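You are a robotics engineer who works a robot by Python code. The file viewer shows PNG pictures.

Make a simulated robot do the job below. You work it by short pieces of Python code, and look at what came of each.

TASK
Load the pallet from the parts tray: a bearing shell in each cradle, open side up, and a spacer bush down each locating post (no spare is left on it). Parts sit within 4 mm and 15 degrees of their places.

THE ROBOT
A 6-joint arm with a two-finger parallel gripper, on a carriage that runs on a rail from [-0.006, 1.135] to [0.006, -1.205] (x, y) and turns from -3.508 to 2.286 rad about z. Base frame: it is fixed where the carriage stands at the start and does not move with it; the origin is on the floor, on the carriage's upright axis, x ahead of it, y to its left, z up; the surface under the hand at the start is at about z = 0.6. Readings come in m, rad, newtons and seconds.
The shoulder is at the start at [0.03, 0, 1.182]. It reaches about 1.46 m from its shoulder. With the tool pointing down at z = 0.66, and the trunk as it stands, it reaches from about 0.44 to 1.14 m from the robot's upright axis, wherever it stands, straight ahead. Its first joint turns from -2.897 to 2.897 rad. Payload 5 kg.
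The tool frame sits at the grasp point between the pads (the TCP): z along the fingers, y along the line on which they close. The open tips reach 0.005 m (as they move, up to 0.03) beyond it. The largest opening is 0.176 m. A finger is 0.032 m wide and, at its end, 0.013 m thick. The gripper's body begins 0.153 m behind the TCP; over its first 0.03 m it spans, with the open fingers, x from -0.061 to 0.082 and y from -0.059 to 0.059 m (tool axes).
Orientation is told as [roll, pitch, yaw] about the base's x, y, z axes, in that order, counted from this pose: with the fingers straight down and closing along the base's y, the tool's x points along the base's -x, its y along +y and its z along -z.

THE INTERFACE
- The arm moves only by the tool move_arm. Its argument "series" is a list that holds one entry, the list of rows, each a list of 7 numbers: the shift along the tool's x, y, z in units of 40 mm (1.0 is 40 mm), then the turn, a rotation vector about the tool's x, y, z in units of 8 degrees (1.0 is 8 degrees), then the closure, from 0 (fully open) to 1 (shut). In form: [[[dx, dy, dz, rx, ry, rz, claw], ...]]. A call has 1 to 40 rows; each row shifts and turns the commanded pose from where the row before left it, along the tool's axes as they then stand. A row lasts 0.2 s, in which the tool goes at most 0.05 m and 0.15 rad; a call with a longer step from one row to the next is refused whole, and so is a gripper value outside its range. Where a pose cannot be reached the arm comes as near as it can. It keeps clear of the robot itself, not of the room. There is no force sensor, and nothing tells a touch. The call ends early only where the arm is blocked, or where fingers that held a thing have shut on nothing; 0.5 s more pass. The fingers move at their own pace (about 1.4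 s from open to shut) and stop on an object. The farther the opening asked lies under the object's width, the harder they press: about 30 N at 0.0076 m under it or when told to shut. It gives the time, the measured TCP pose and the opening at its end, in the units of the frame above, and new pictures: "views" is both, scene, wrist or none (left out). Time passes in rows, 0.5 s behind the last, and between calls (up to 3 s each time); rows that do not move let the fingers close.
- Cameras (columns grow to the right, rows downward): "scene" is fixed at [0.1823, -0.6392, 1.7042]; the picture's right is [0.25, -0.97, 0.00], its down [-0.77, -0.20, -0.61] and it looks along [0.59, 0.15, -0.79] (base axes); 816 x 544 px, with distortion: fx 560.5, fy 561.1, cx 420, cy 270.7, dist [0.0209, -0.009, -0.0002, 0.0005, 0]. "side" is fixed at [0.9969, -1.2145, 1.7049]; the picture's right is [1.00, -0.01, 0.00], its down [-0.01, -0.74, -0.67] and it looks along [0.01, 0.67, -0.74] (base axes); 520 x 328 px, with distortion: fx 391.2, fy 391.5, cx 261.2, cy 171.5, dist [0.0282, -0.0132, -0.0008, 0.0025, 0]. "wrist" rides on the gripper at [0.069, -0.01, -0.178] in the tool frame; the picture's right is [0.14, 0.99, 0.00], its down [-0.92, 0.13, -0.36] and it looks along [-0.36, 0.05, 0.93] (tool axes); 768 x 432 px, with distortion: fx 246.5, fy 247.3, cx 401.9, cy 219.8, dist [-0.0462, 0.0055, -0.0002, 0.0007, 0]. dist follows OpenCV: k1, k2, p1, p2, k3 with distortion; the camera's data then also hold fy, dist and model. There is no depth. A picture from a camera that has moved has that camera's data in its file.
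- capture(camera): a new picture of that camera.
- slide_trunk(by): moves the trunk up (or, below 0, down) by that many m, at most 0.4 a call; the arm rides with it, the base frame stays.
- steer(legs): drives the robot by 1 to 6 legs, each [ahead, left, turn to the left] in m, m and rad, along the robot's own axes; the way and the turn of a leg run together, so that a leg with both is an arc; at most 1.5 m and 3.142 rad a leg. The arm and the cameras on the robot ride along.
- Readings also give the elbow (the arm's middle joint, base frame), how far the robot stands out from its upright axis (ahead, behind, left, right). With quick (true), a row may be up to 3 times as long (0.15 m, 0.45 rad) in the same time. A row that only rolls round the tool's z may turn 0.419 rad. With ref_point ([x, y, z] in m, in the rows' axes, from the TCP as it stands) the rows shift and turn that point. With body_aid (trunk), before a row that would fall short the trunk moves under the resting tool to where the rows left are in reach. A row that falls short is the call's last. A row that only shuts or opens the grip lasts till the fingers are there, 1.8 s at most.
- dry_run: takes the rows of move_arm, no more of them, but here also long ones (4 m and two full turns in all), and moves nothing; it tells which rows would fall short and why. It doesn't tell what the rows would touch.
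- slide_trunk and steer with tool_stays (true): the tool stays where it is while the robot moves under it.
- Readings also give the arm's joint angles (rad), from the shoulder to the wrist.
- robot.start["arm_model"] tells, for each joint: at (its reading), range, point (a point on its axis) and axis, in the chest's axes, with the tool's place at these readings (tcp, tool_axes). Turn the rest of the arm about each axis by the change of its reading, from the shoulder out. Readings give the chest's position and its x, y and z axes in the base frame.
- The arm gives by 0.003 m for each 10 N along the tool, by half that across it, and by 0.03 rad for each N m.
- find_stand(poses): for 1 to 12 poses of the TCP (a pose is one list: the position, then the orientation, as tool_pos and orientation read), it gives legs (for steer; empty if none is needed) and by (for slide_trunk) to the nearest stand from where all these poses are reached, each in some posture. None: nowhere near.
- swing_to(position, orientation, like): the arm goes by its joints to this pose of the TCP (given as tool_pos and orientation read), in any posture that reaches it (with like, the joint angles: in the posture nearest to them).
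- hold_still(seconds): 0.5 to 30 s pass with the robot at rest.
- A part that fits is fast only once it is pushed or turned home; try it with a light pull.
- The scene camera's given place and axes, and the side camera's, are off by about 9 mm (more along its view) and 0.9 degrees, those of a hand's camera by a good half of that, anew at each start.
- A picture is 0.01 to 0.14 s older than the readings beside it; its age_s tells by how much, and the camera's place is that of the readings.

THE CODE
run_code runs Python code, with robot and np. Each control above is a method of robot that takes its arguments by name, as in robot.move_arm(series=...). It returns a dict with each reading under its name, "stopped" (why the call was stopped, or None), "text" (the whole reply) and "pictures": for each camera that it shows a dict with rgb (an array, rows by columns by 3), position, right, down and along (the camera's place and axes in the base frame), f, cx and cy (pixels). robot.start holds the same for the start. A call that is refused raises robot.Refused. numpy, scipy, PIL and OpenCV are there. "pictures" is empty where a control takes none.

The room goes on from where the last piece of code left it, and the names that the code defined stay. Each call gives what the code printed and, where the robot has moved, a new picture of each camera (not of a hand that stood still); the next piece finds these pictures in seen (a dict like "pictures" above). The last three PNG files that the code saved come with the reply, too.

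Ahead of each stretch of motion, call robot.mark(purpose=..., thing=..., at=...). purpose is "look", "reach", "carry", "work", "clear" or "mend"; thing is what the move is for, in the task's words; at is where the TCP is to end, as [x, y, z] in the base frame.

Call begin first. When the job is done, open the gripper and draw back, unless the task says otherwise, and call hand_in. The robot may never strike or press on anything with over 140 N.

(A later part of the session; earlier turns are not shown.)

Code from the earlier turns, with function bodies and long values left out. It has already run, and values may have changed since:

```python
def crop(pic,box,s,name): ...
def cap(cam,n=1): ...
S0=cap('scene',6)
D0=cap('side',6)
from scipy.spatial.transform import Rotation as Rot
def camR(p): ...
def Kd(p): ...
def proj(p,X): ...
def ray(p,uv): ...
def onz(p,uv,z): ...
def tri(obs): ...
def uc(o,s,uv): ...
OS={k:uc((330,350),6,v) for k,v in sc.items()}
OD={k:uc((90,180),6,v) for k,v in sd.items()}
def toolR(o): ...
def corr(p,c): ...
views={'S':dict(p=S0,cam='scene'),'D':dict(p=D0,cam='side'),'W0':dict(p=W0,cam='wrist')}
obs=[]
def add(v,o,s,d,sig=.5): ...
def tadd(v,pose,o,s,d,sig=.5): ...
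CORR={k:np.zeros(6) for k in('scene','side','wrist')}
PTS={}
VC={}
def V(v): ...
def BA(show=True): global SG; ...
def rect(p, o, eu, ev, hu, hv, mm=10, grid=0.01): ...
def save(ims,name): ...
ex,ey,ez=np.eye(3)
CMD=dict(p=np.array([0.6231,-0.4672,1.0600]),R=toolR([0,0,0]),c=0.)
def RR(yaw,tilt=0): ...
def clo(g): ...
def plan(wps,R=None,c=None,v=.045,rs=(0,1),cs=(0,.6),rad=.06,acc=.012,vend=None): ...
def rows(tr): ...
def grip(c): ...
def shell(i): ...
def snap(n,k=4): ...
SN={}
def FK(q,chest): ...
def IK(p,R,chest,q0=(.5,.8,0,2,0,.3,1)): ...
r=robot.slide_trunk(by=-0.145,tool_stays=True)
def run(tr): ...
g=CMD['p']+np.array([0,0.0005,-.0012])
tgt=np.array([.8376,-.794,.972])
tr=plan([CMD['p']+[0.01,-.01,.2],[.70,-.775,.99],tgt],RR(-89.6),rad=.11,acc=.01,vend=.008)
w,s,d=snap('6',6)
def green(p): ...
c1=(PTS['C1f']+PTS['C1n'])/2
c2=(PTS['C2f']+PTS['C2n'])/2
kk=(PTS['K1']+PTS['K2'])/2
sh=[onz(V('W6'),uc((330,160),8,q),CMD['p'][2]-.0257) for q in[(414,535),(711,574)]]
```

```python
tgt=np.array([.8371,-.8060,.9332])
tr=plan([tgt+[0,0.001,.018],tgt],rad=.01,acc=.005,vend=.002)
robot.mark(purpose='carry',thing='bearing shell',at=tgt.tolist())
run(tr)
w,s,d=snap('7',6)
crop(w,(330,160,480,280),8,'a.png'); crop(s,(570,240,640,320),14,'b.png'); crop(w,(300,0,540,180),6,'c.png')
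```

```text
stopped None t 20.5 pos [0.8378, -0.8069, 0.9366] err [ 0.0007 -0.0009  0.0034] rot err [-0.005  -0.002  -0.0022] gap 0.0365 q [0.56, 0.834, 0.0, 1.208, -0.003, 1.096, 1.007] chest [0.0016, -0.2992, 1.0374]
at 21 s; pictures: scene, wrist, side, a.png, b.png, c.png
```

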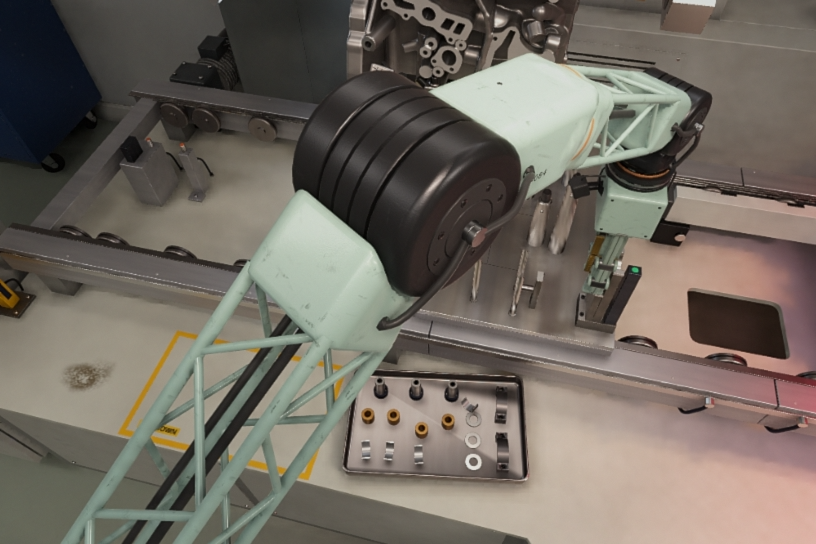

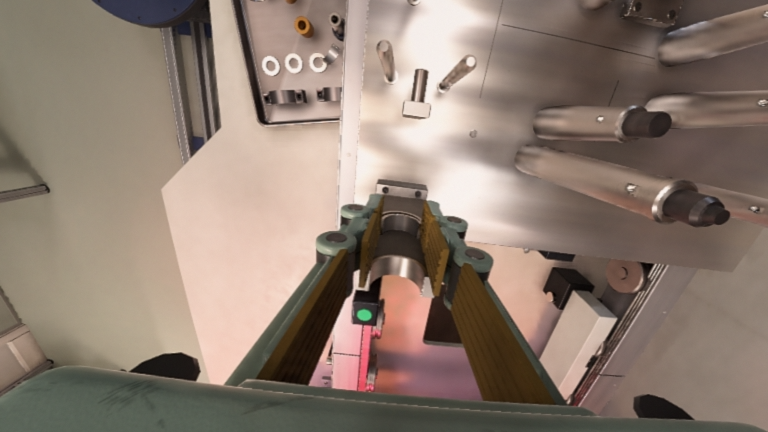

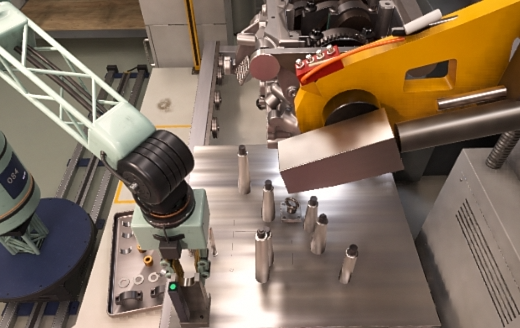

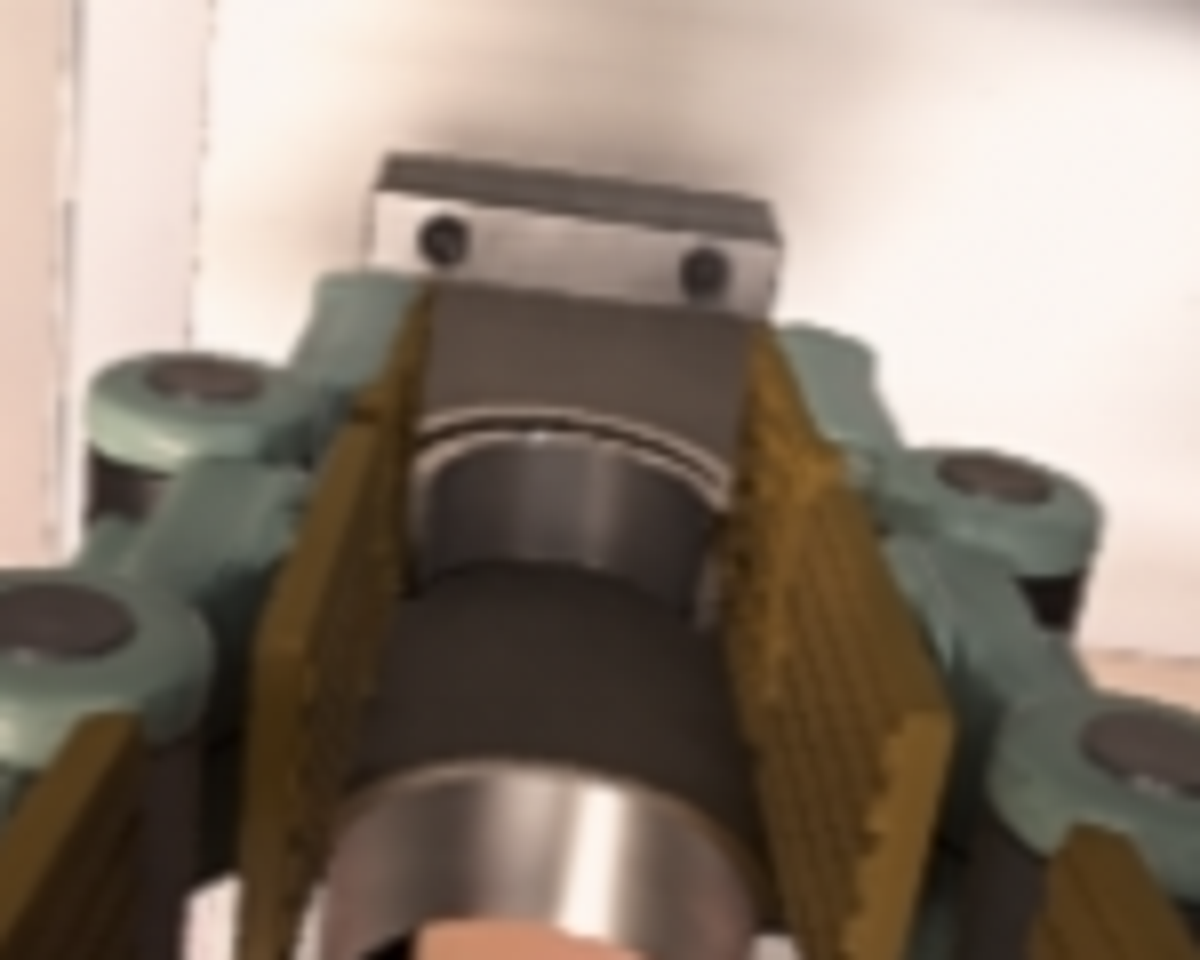

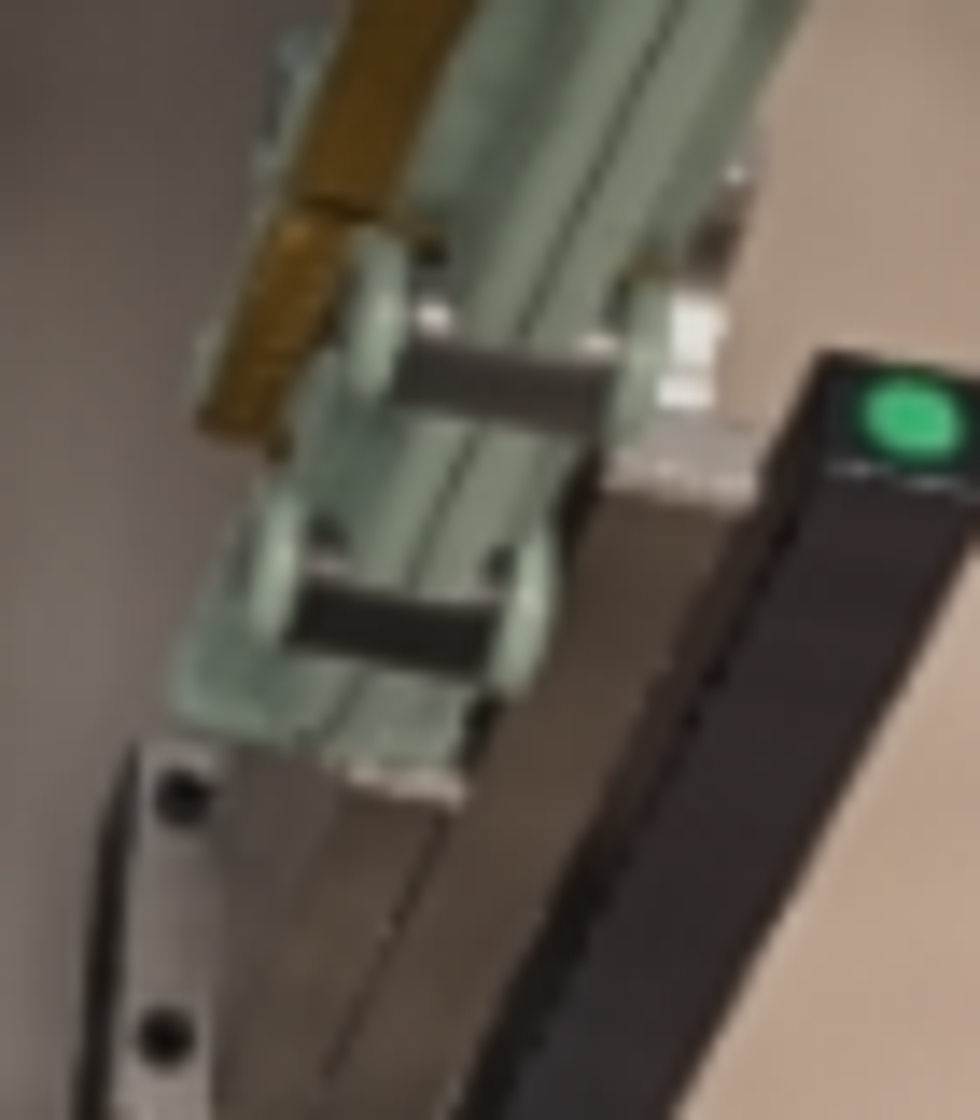

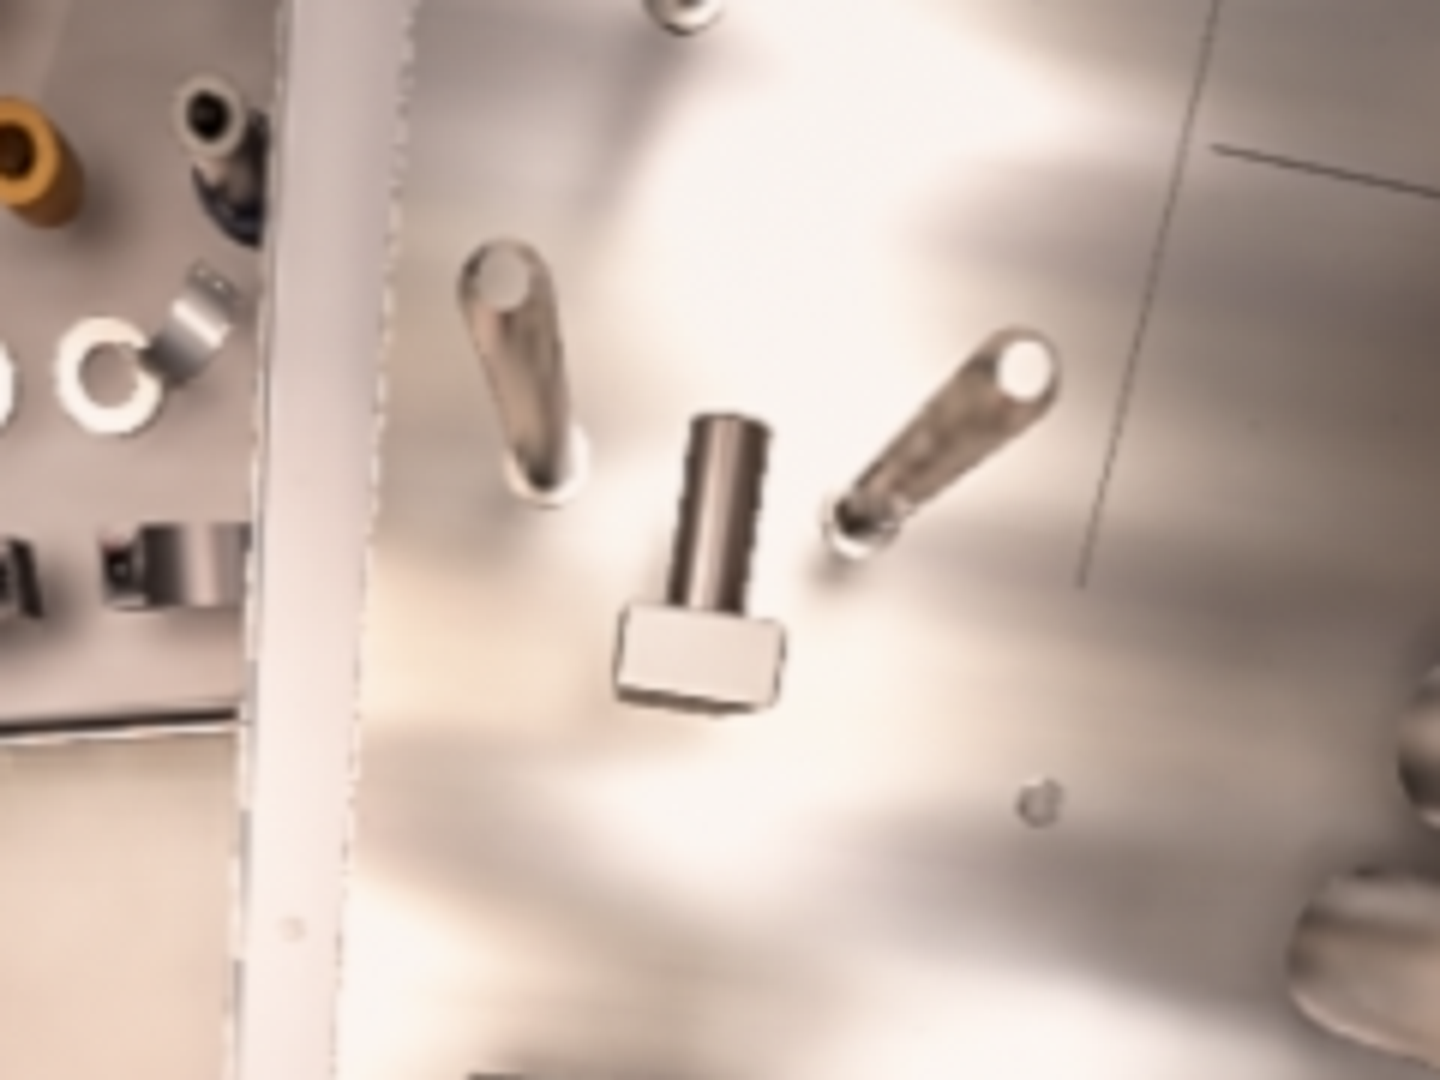

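```python
obs.append(('W7','G',green(w),.2))
add('W7',(300,0),6,dict(P2=(499,277),P3=(1026,369),blk=(700,655),S3=(208,114),W1=(109,375)),.3)
add('W7',(330,160),8,dict(K1=(444,240),K2=(705,272)),.3)
BA()
for k in ['C1n','C1f','C2n','C2f','K1','K2','G','P1','P2','P3','blk']: print(k,PTS[k],SG[2][k])
print(VC['W7'],V('W7')['position']-V('W6')['position'],SN['7']['cmd']['p']-SN['6']['cmd']['p'])
print(FK(r['joint angles'],r['chest position'])[0],FK(SN['6']['r']['joint angles'],r['chest position'])[0])
save([rect(V('W7'),[.837,-.8129,.89],-ex,ez,.03,.03,10),rect(V('W7'),[.837,-.8102,.89],-ex,ez,.03,.03,10)],'a.png')
save([rect(V('W0'),[.837,-.8129,.90],-ex,ez,.035,.03,10),rect(corr(s,CORR['scene']),[.8085,-.82,.90],-ey,ez,.035,.03,10)],'b.png')
```

```text
cost 89.28498968165502 n 322
scene [ 0.0102 -0.0127  0.     -0.007   0.0082  0.0101] [0.0011 0.0015 0.0015 0.0011 0.0011 0.0007]
side [-0.0005 -0.0023  0.0095 -0.0083 -0.0119  0.0027] [0.0015 0.0019 0.0022 0.0014 0.0013 0.0015]
wrist [ 0.0001 -0.0064 -0.0036 -0.0035 -0.0028  0.0071] [0.0003 0.0007 0.0017 0.0011 0.0011 0.001 ]
big residuals [('S', 'tbo1', [0.1, -1.3]), ('D', 'St', [-0.9, 1.1]), ('D', 'k14-1', [0.4, 0.8]), ('D', 'k24-1', [0.6, 0.4]), ('W0', 'St', [0.9, 1.2]), ('W0', 'PC', [-2.2, 1.7]), ('W0', 'blk', [-0.4, -1.2]), ('W0', 'tbo1', [0.0, -1.3])]
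C1n [ 0.8129 -0.8193  0.9017] [0.0009 0.0008 0.002 ]
C1f [ 0.8615 -0.8187  0.9016] [0.0009 0.0008 0.002 ]
C2n [ 0.8128 -0.8338  0.9692] [0.0007 0.0007 0.0019]
C2f [ 0.8614 -0.8337  0.9693] [0.0008 0.0007 0.0019]
K1 [ 0.8169 -0.807   0.825 ] [0.0004 0.0005 0.002 ]
K2 [ 0.8566 -0.8067  0.8253] [0.0005 0.0005 0.002 ]
G [ 0.8171 -0.8583  0.978 ] [0.0004 0.0005 0.0019]
P1 [ 0.8213 -0.6029  0.9226] [0.0014 0.0011 0.0025]
P2 [ 0.8067 -0.681   0.915 ] [0.0004 0.0006 0.0028]
P3 [ 0.869  -0.6815  0.9152] [0.0006 0.0006 0.0028]
blk [ 0.8372 -0.7166  0.8886] [0.0004 0.0004 0.0019]
[ 0.0004  0.0003  0.0007 -0.0007 -0.0001 -0.0007] [-0.0005 -0.0107 -0.0365] [-0.0005 -0.012  -0.0388]
[ 0.8378 -0.8057  0.9342] [ 0.8376 -0.7948  0.9697]
at 21 s; pictures: a.png, b.png
```

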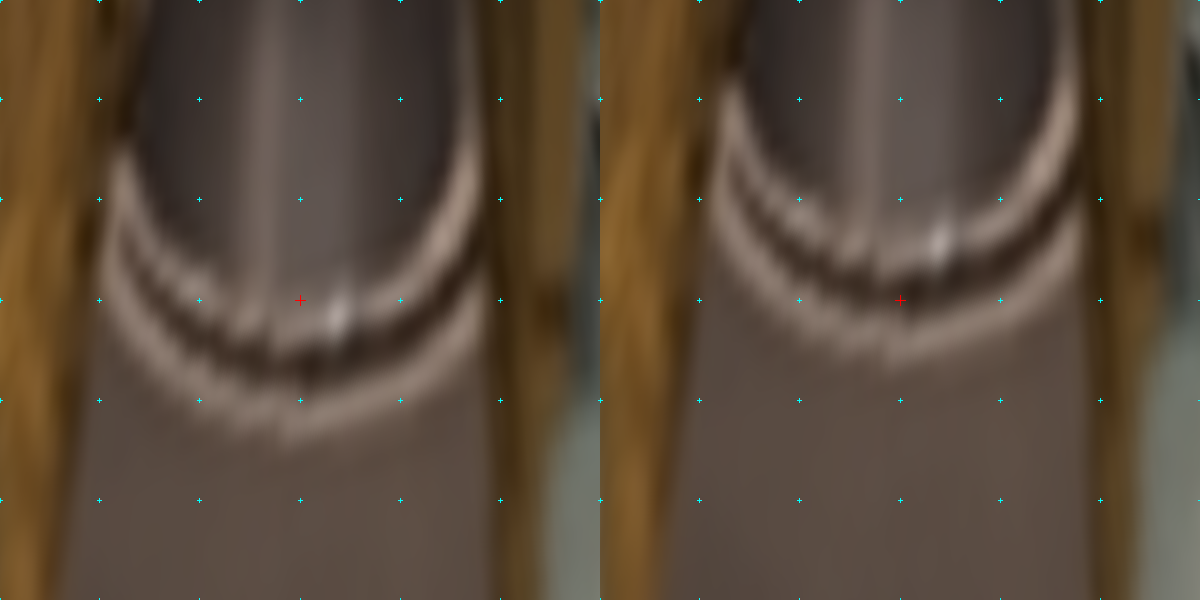

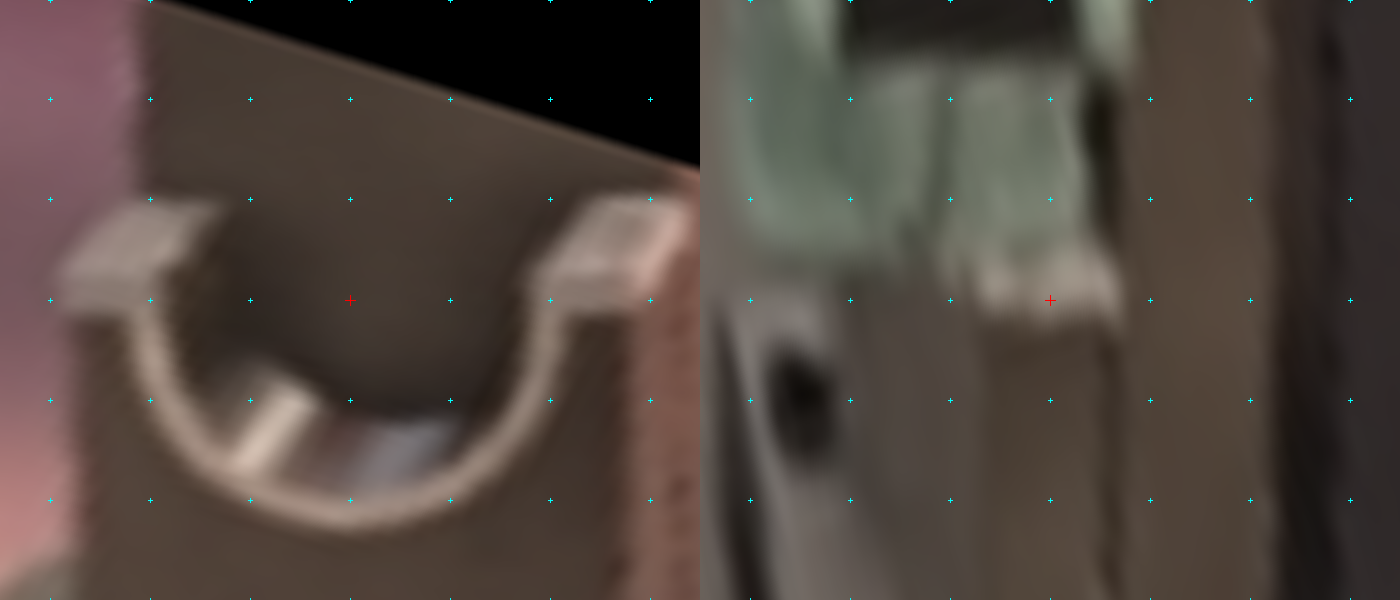

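```python
g=np.array([.8371,-.8063,.9360])
robot.mark(purpose='clear',thing='bearing shell',at=g.tolist())
c0=CMD['c']
run([(g,CMD['R'],c0),(g,CMD['R'],c0),(g,CMD['R'],clo(.047))])
w,s,d=snap('8',6)
crop(w,(330,160,480,280),8,'a.png'); crop(s,(570,240,640,320),14,'b.png')
save([rect(V('W8'),[.837,-.8129,.89],-ex,ez,.03,.03,10),rect(V('W8'),[.837,-.82,.899],ex,ey,.03,.03,10)],'c.png')
```

```text
stopped None t 21.7 pos [0.8377, -0.8059, 0.9366] err [0.0006 0.0004 0.0006] rot err [-0.003  -0.002   0.0008] gap 0.046 q [0.56, 0.833, 0.0, 1.208, -0.002, 1.098, 1.005] chest [0.0017, -0.2993, 1.0373]
at 22 s; pictures: scene, wrist, side, a.png, b.png, c.png
```

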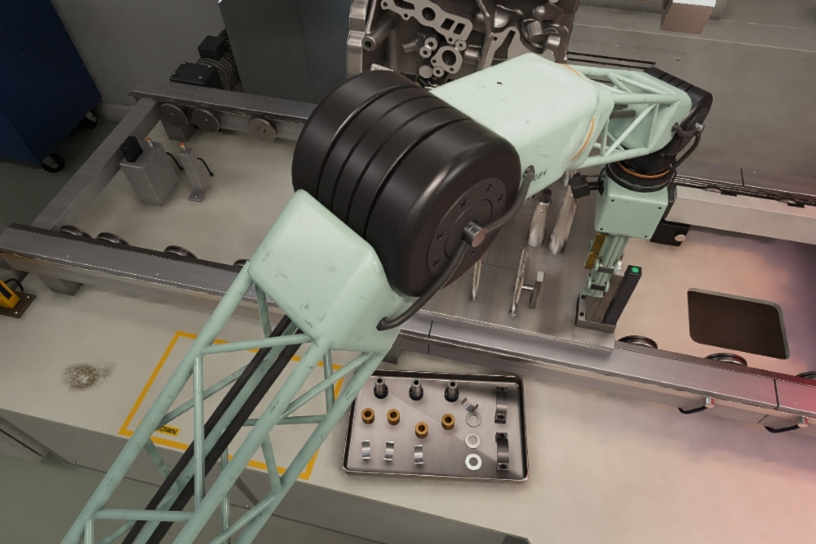

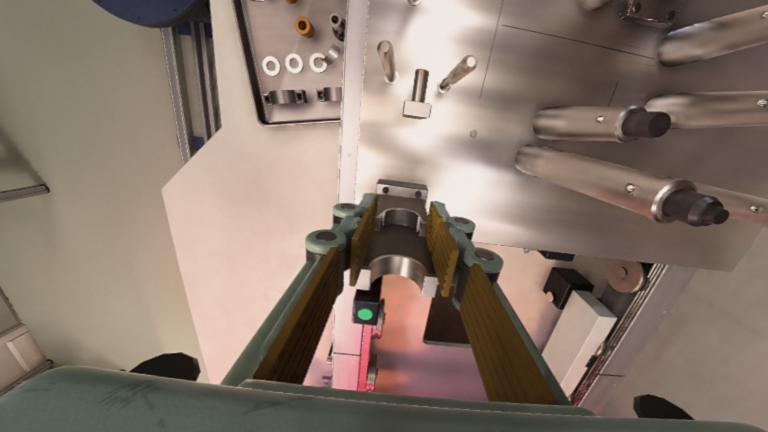

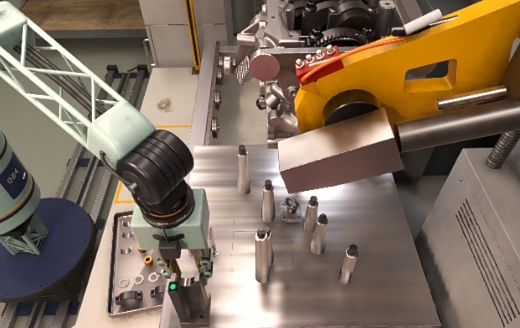

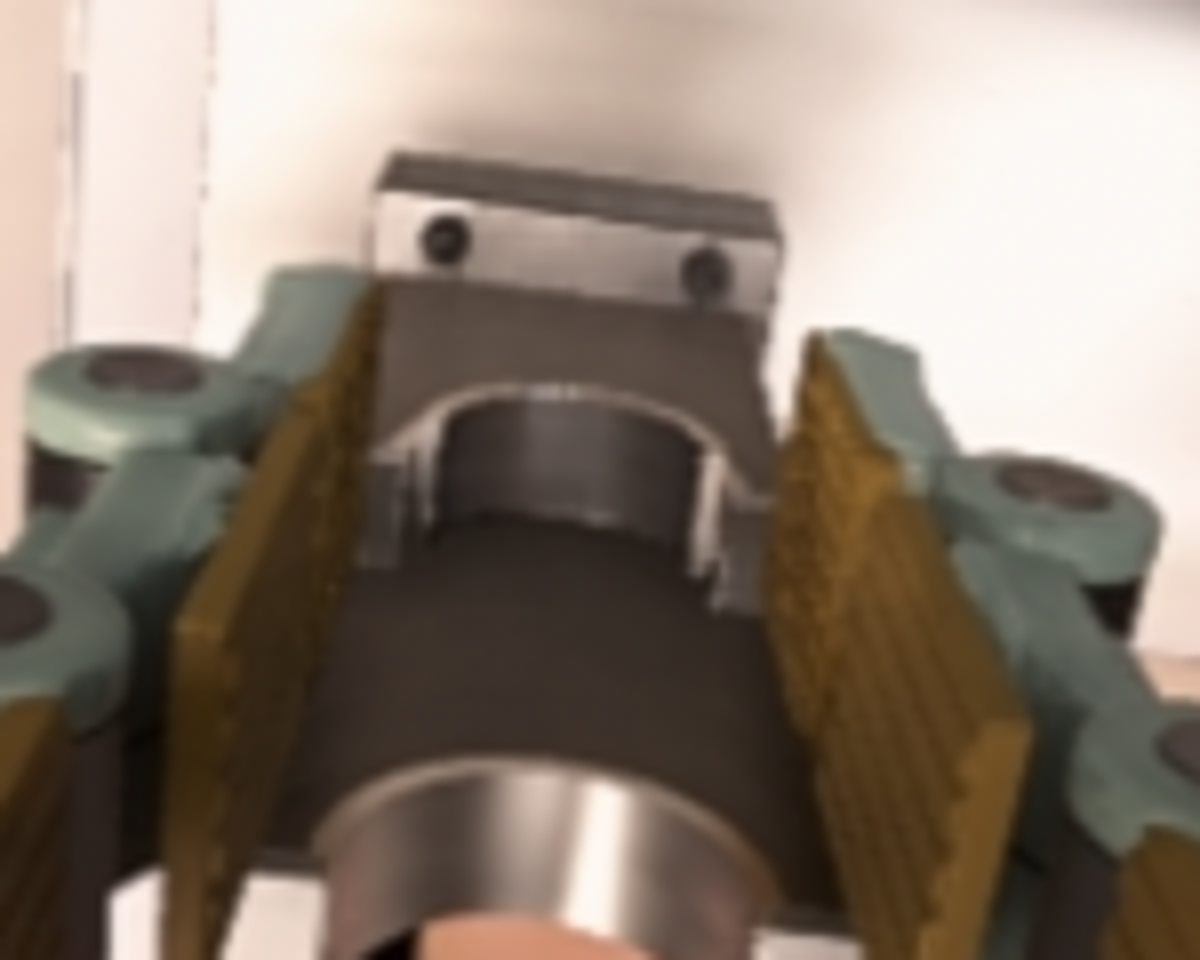

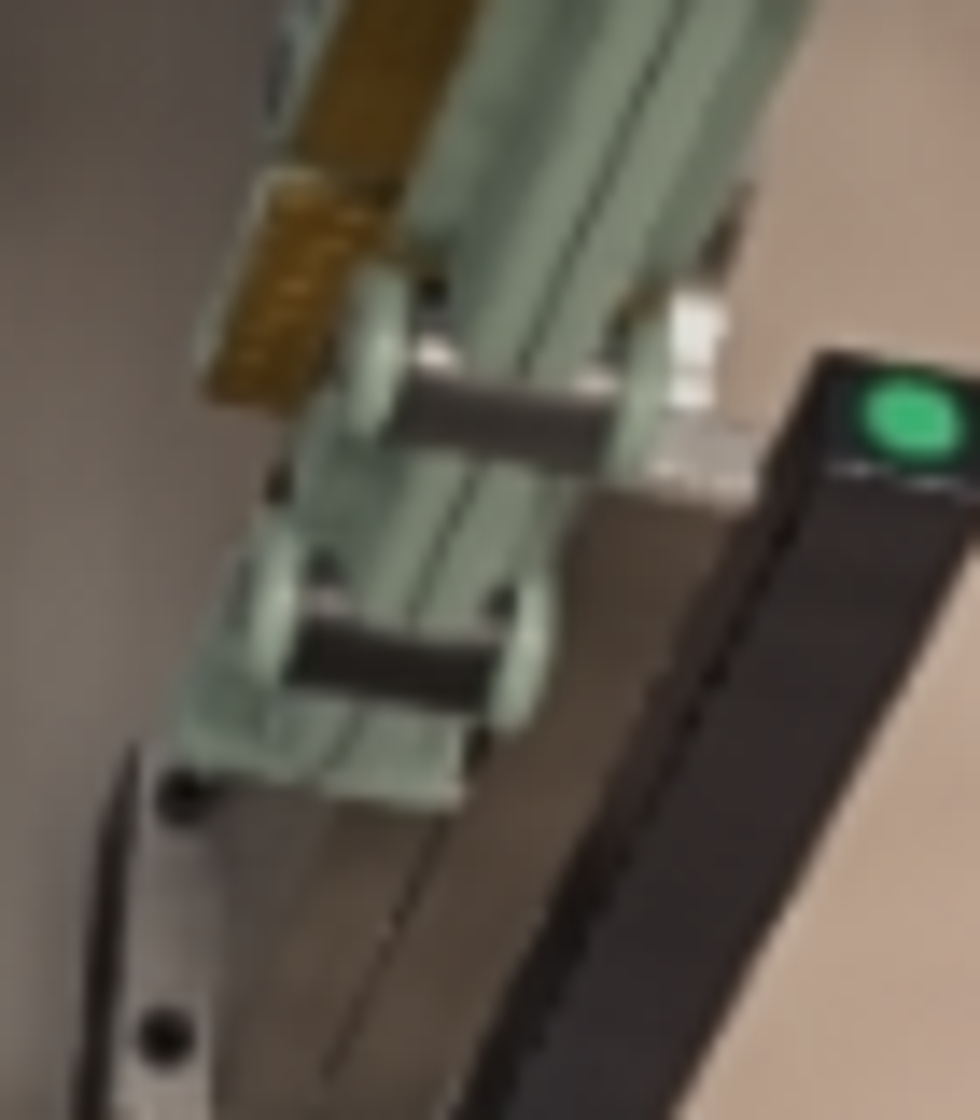

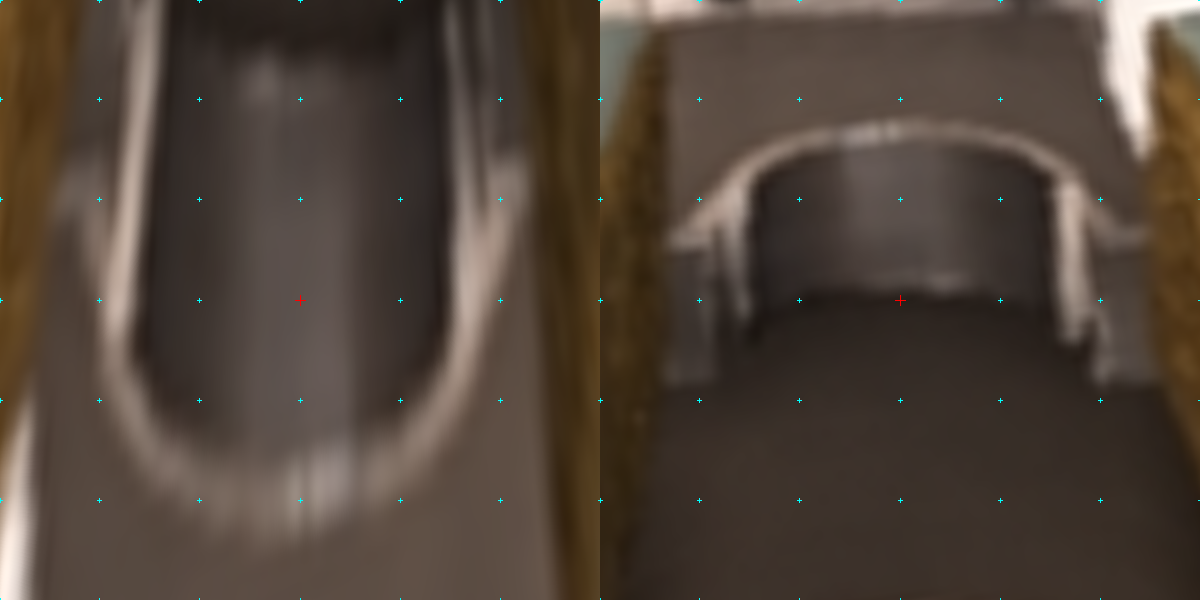

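```python
tgt=np.array([.832,-.785,.99])
robot.mark(purpose='clear',thing='bearing shell',at=tgt.tolist())
run(plan([CMD['p']+[0,.004,.015],tgt],rad=.01))
w,s,d=snap('9',6)
crop(w,(330,160,480,280),8,'a.png'); crop(w,(300,0,540,180),6,'c.png')
Sc=corr(s,CORR['scene'])
save([rect(V('S'),[.837,-.82,.897],ex,ey,.035,.03,10),rect(Sc,[.837,-.82,.897],ex,ey,.035,.03,10)],'b.png')
```

```text
stopped None t 23.2 pos [0.8335, -0.7856, 0.9903] err [ 0.0015 -0.0006  0.0003] rot err [-0.005  -0.002   0.0008] gap 0.046 q [0.545, 0.775, 0.0, 1.211, -0.003, 1.152, 1.021] chest [0.0017, -0.2993, 1.0373]
at 23 s; pictures: scene, wrist, side, a.png, c.png, b.png
```

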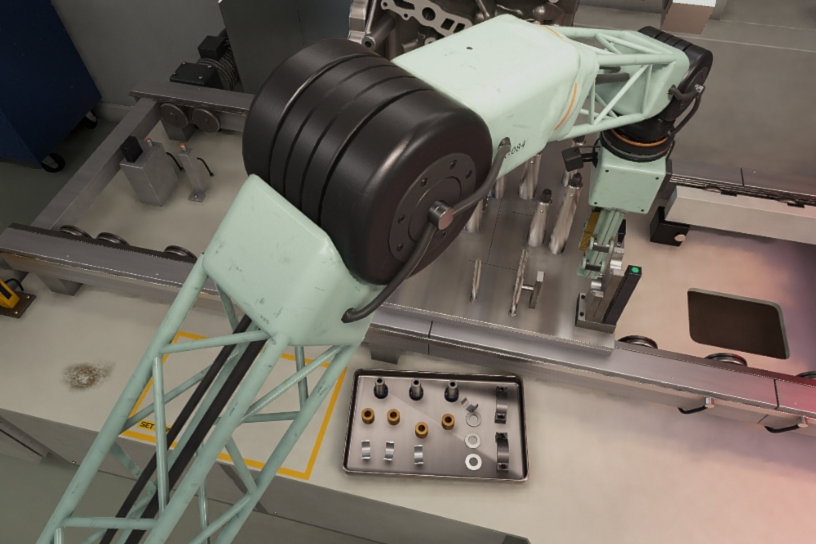

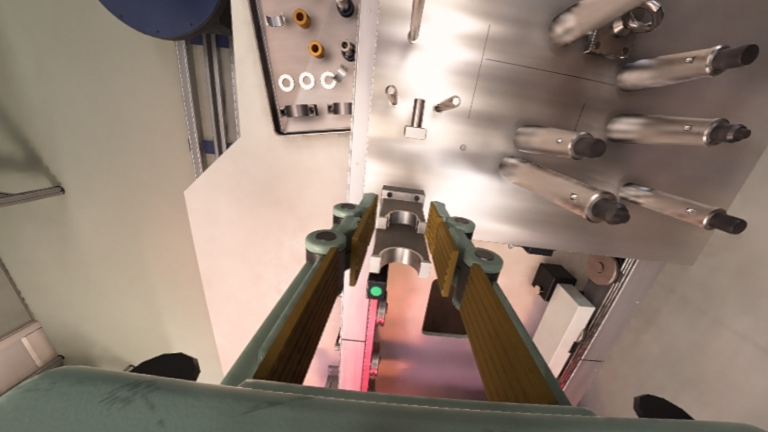

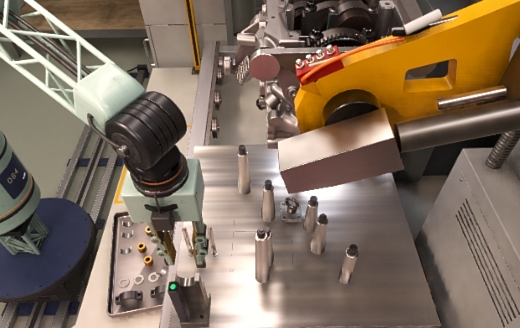

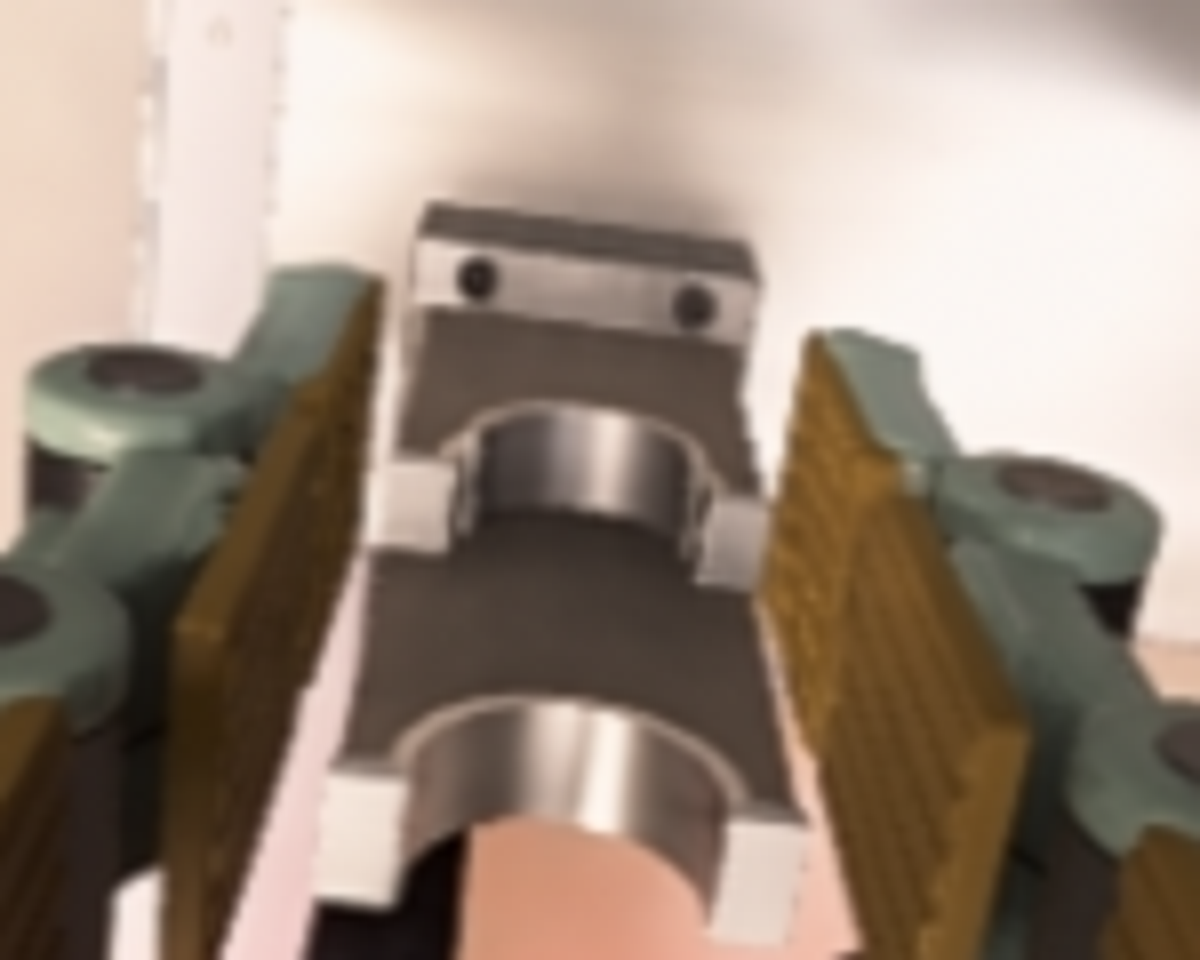

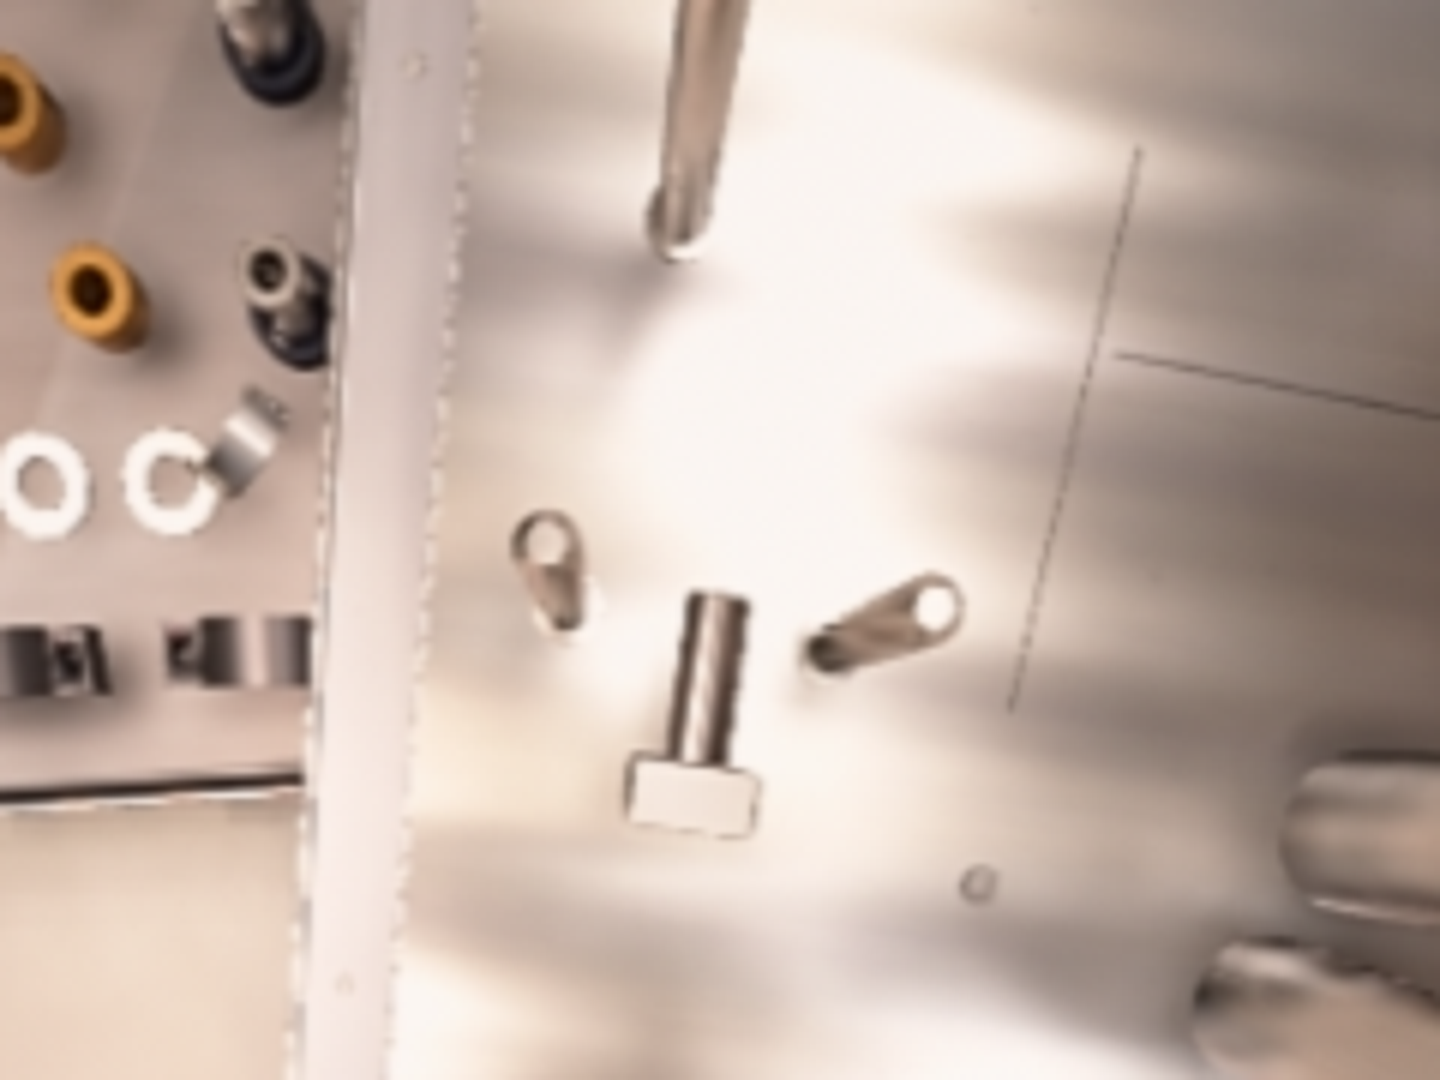

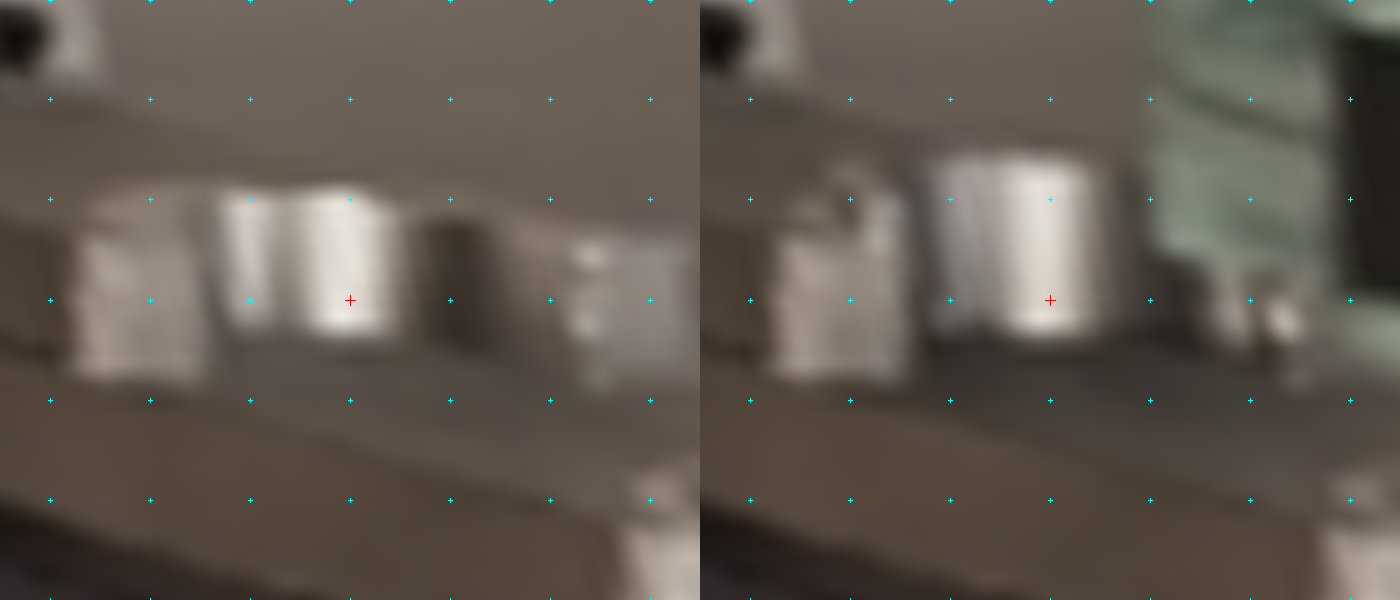

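```python
obs.append(('W9','G',green(w),.2))
add('W9',(300,0),6,dict(P2=(546,543),P3=(937,604),blk=(692,797),B4=(90,290),S3=(268,270),W1=(169,482),W2=(44,486)),.3)
add('W9',(330,160),8,dict(K1=(477,278),K2=(692,305),C2n=(361,836),C2f=(759,884),C1n=(414,506),C1f=(732,543)),.3)
obs[:]=[o for o in obs if not(o[0]=='W0' and o[1] in('C1n','C1f'))]
BA()
for k in ['C1n','C1f','C2n','C2f','K1','K2','G','P1','P2','P3','blk']: print(k,PTS[k],SG[2][k])
h,a=shell(2); print(h,a)
rad=np.array([.55,-.19,0]); rad/=np.linalg.norm(rad)
Rg=Rot.from_rotvec(np.cross(ez,rad)*np.radians(1)).as_matrix()@RR(a-90); A2=a
tgt=np.r_[h[:2],.6171]-Rg@np.array([-.009,0,.0257])+[-.0003,.0004,0]
print(IK(tgt,Rg,r['chest position']))
tr=plan([[.57,-.52,.97],tgt+[0,0,.08],tgt],Rg,rs=(0,.7),rad=[.15,.04],vend=.005)
robot.mark(purpose='reach',thing='bearing shell',at=tgt.tolist())
run(tr)
w,s,d=snap('10')
crop(w,(330,160,480,280),8,'a.png')
```

```text
cost 97.8658744798067 n 346
scene [ 0.0101 -0.0124 -0.0002 -0.0068  0.0084  0.0103] [0.001  0.0015 0.0015 0.0011 0.0011 0.0007]
side [-0.001  -0.0022  0.0093 -0.0083 -0.0114  0.0026] [0.0014 0.0019 0.0022 0.0014 0.0012 0.0015]
wrist [ 0.0001 -0.0066 -0.0035 -0.0037 -0.0031  0.0071] [0.0003 0.0007 0.0017 0.001  0.0011 0.001 ]
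big residuals [('S', 'tbo1', [0.1, -1.3]), ('D', 'St', [-1.0, 1.1]), ('D', 'k14-1', [0.4, 0.8]), ('W0', 'St', [0.9, 1.2]), ('W0', 'PC', [-2.2, 1.8]), ('W0', 'blk', [-0.3, -1.3]), ('W0', 'tao1', [-1.0, -0.2]), ('W0', 'tbo1', [-0.0, -1.3])]
C1n [ 0.8126 -0.8197  0.9028] [0.0005 0.0006 0.0021]
C1f [ 0.8598 -0.8191  0.9028] [0.0006 0.0006 0.0021]
C2n [ 0.8129 -0.8341  0.9695] [0.0004 0.0005 0.0019]
C2f [ 0.8606 -0.8342  0.9696] [0.0005 0.0005 0.0019]
K1 [ 0.8168 -0.8069  0.8249] [0.0004 0.0005 0.002 ]
K2 [ 0.8564 -0.8067  0.8253] [0.0004 0.0005 0.002 ]
G [ 0.817  -0.8583  0.9777] [0.0004 0.0005 0.0019]
P1 [ 0.8213 -0.603   0.9225] [0.0014 0.0011 0.0025]
P2 [ 0.807  -0.6815  0.917 ] [0.0004 0.0005 0.0027]
P3 [ 0.869  -0.6815  0.915 ] [0.0005 0.0005 0.0026]
blk [ 0.8371 -0.7165  0.8886] [0.0003 0.0004 0.0019]
[ 0.5525 -0.497   0.6168] 7.851144176954326
(array([ 0.3479,  0.8239, -0.    ,  2.3042, -0.0086,  0.0309,  1.0945]), np.float64(1.1559115186168602e-07))
stopped None t 28.0 pos [0.5524, -0.4879, 0.6431] err [ 0.001  -0.0001  0.0002] rot err [-0.0005 -0.0027 -0.0032] gap 0.046 q [0.349, 0.826, 0.0, 2.302, -0.012, 0.03, 1.1] chest [0.0017, -0.2993, 1.0373]
at 28 s; pictures: scene, wrist, side, a.png
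```

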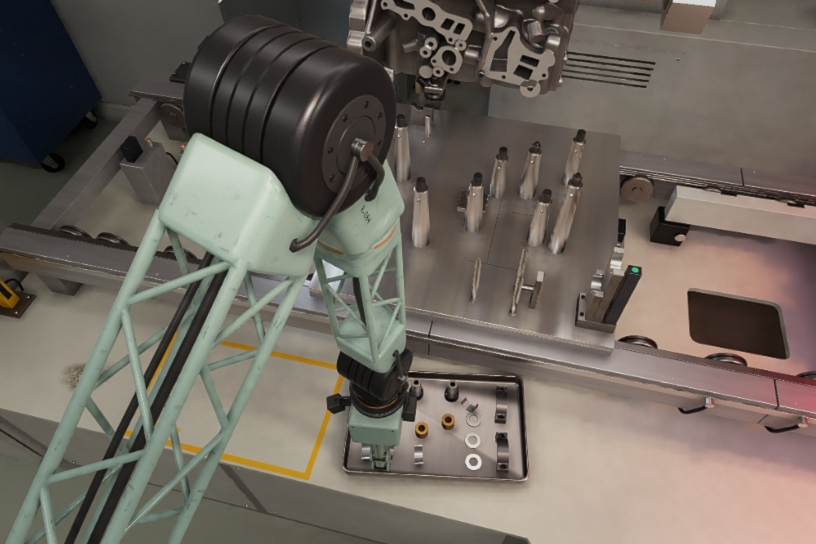

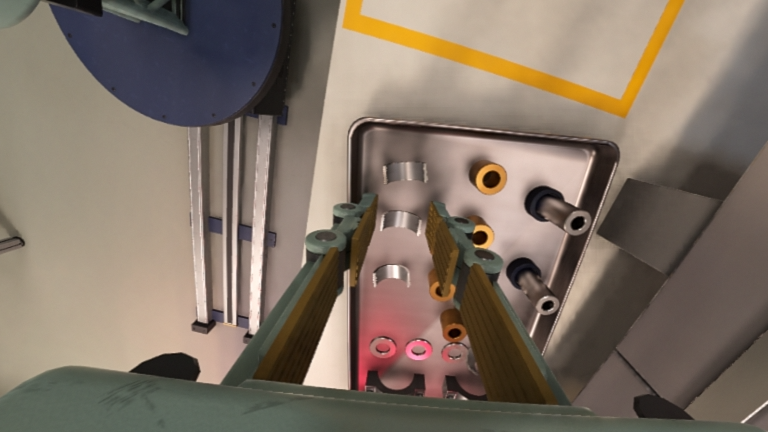

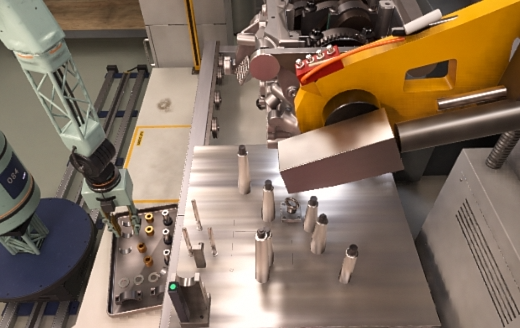

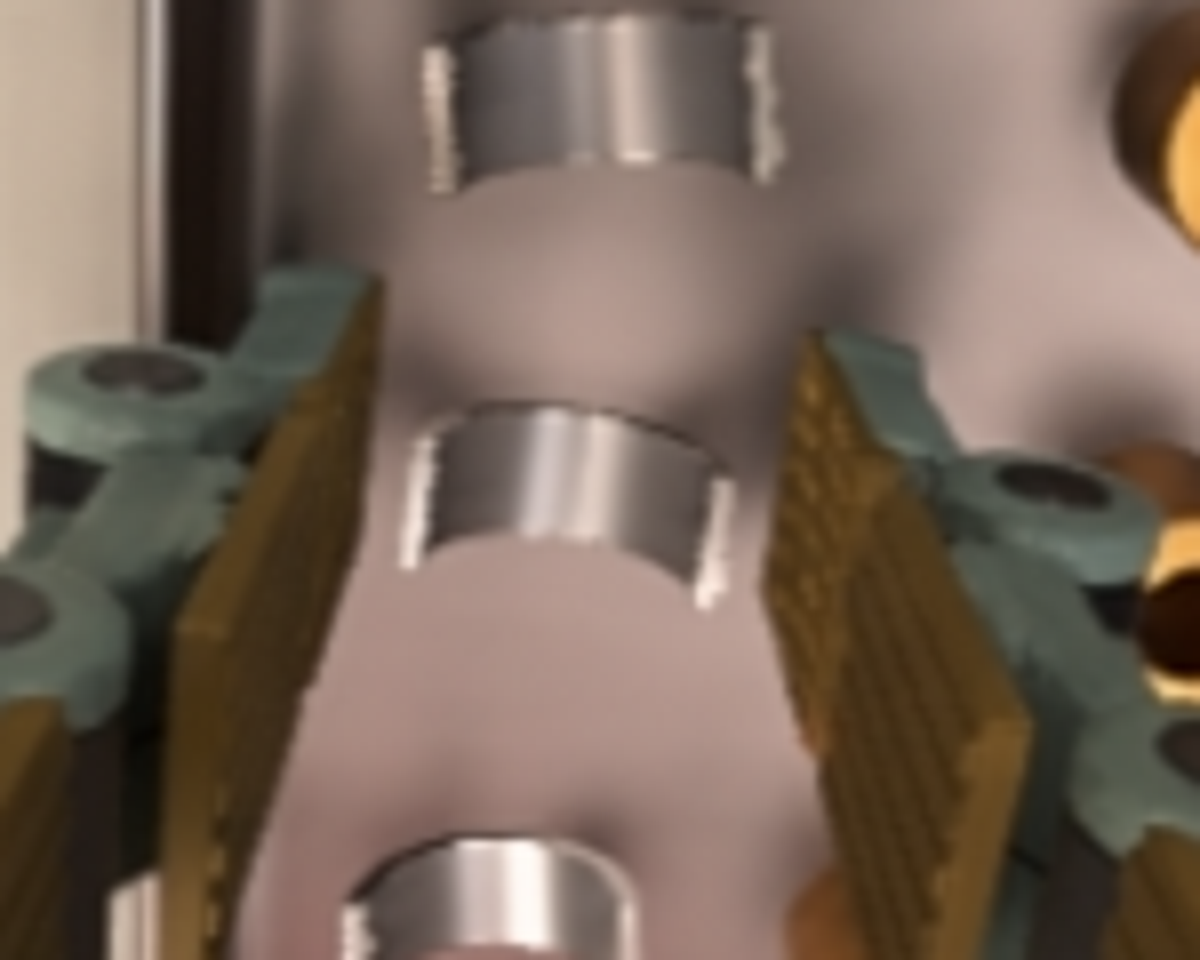

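```python
grip(clo(.031)); assert .034<r['finger_gap']<.038
tgt=np.array([.8368,-.8252,1.026])
robot.mark(purpose='carry',thing='bearing shell',at=[.8368,-.8252,1.004])
run(plan([CMD['p']+[0.01,-.01,.2],[.70,-.70,1.05],tgt+[0,0,.03],tgt],RR(-89.7),rad=[.1,.1,.03],acc=.01,vend=.006))
w,s,d=snap('11',6)
crop(w,(330,160,480,280),8,'a.png'); crop(w,(300,0,540,180),6,'c.png'); crop(d,(150,230,220,310),12,'b.png')
```

```text
stopped None t 28.7 pos [0.5524, -0.4879, 0.6431] err [ 0.001  -0.0001  0.0002] rot err [-0.0005 -0.0027 -0.0032] gap 0.0367 q [0.349, 0.826, 0.0, 2.302, -0.012, 0.03, 1.1] chest [0.0017, -0.2993, 1.0373]
stopped None t 33.5 pos [0.8352, -0.8259, 1.0268] err [-0.0016 -0.0007  0.0008] rot err [0.003  0.001  0.0026] gap 0.0367 q [0.579, 0.808, 0.0, 1.063, 0.002, 1.276, 0.981] chest [0.0017, -0.2993, 1.0373]
at 34 s; pictures: scene, wrist, side, a.png, c.png, b.png
```

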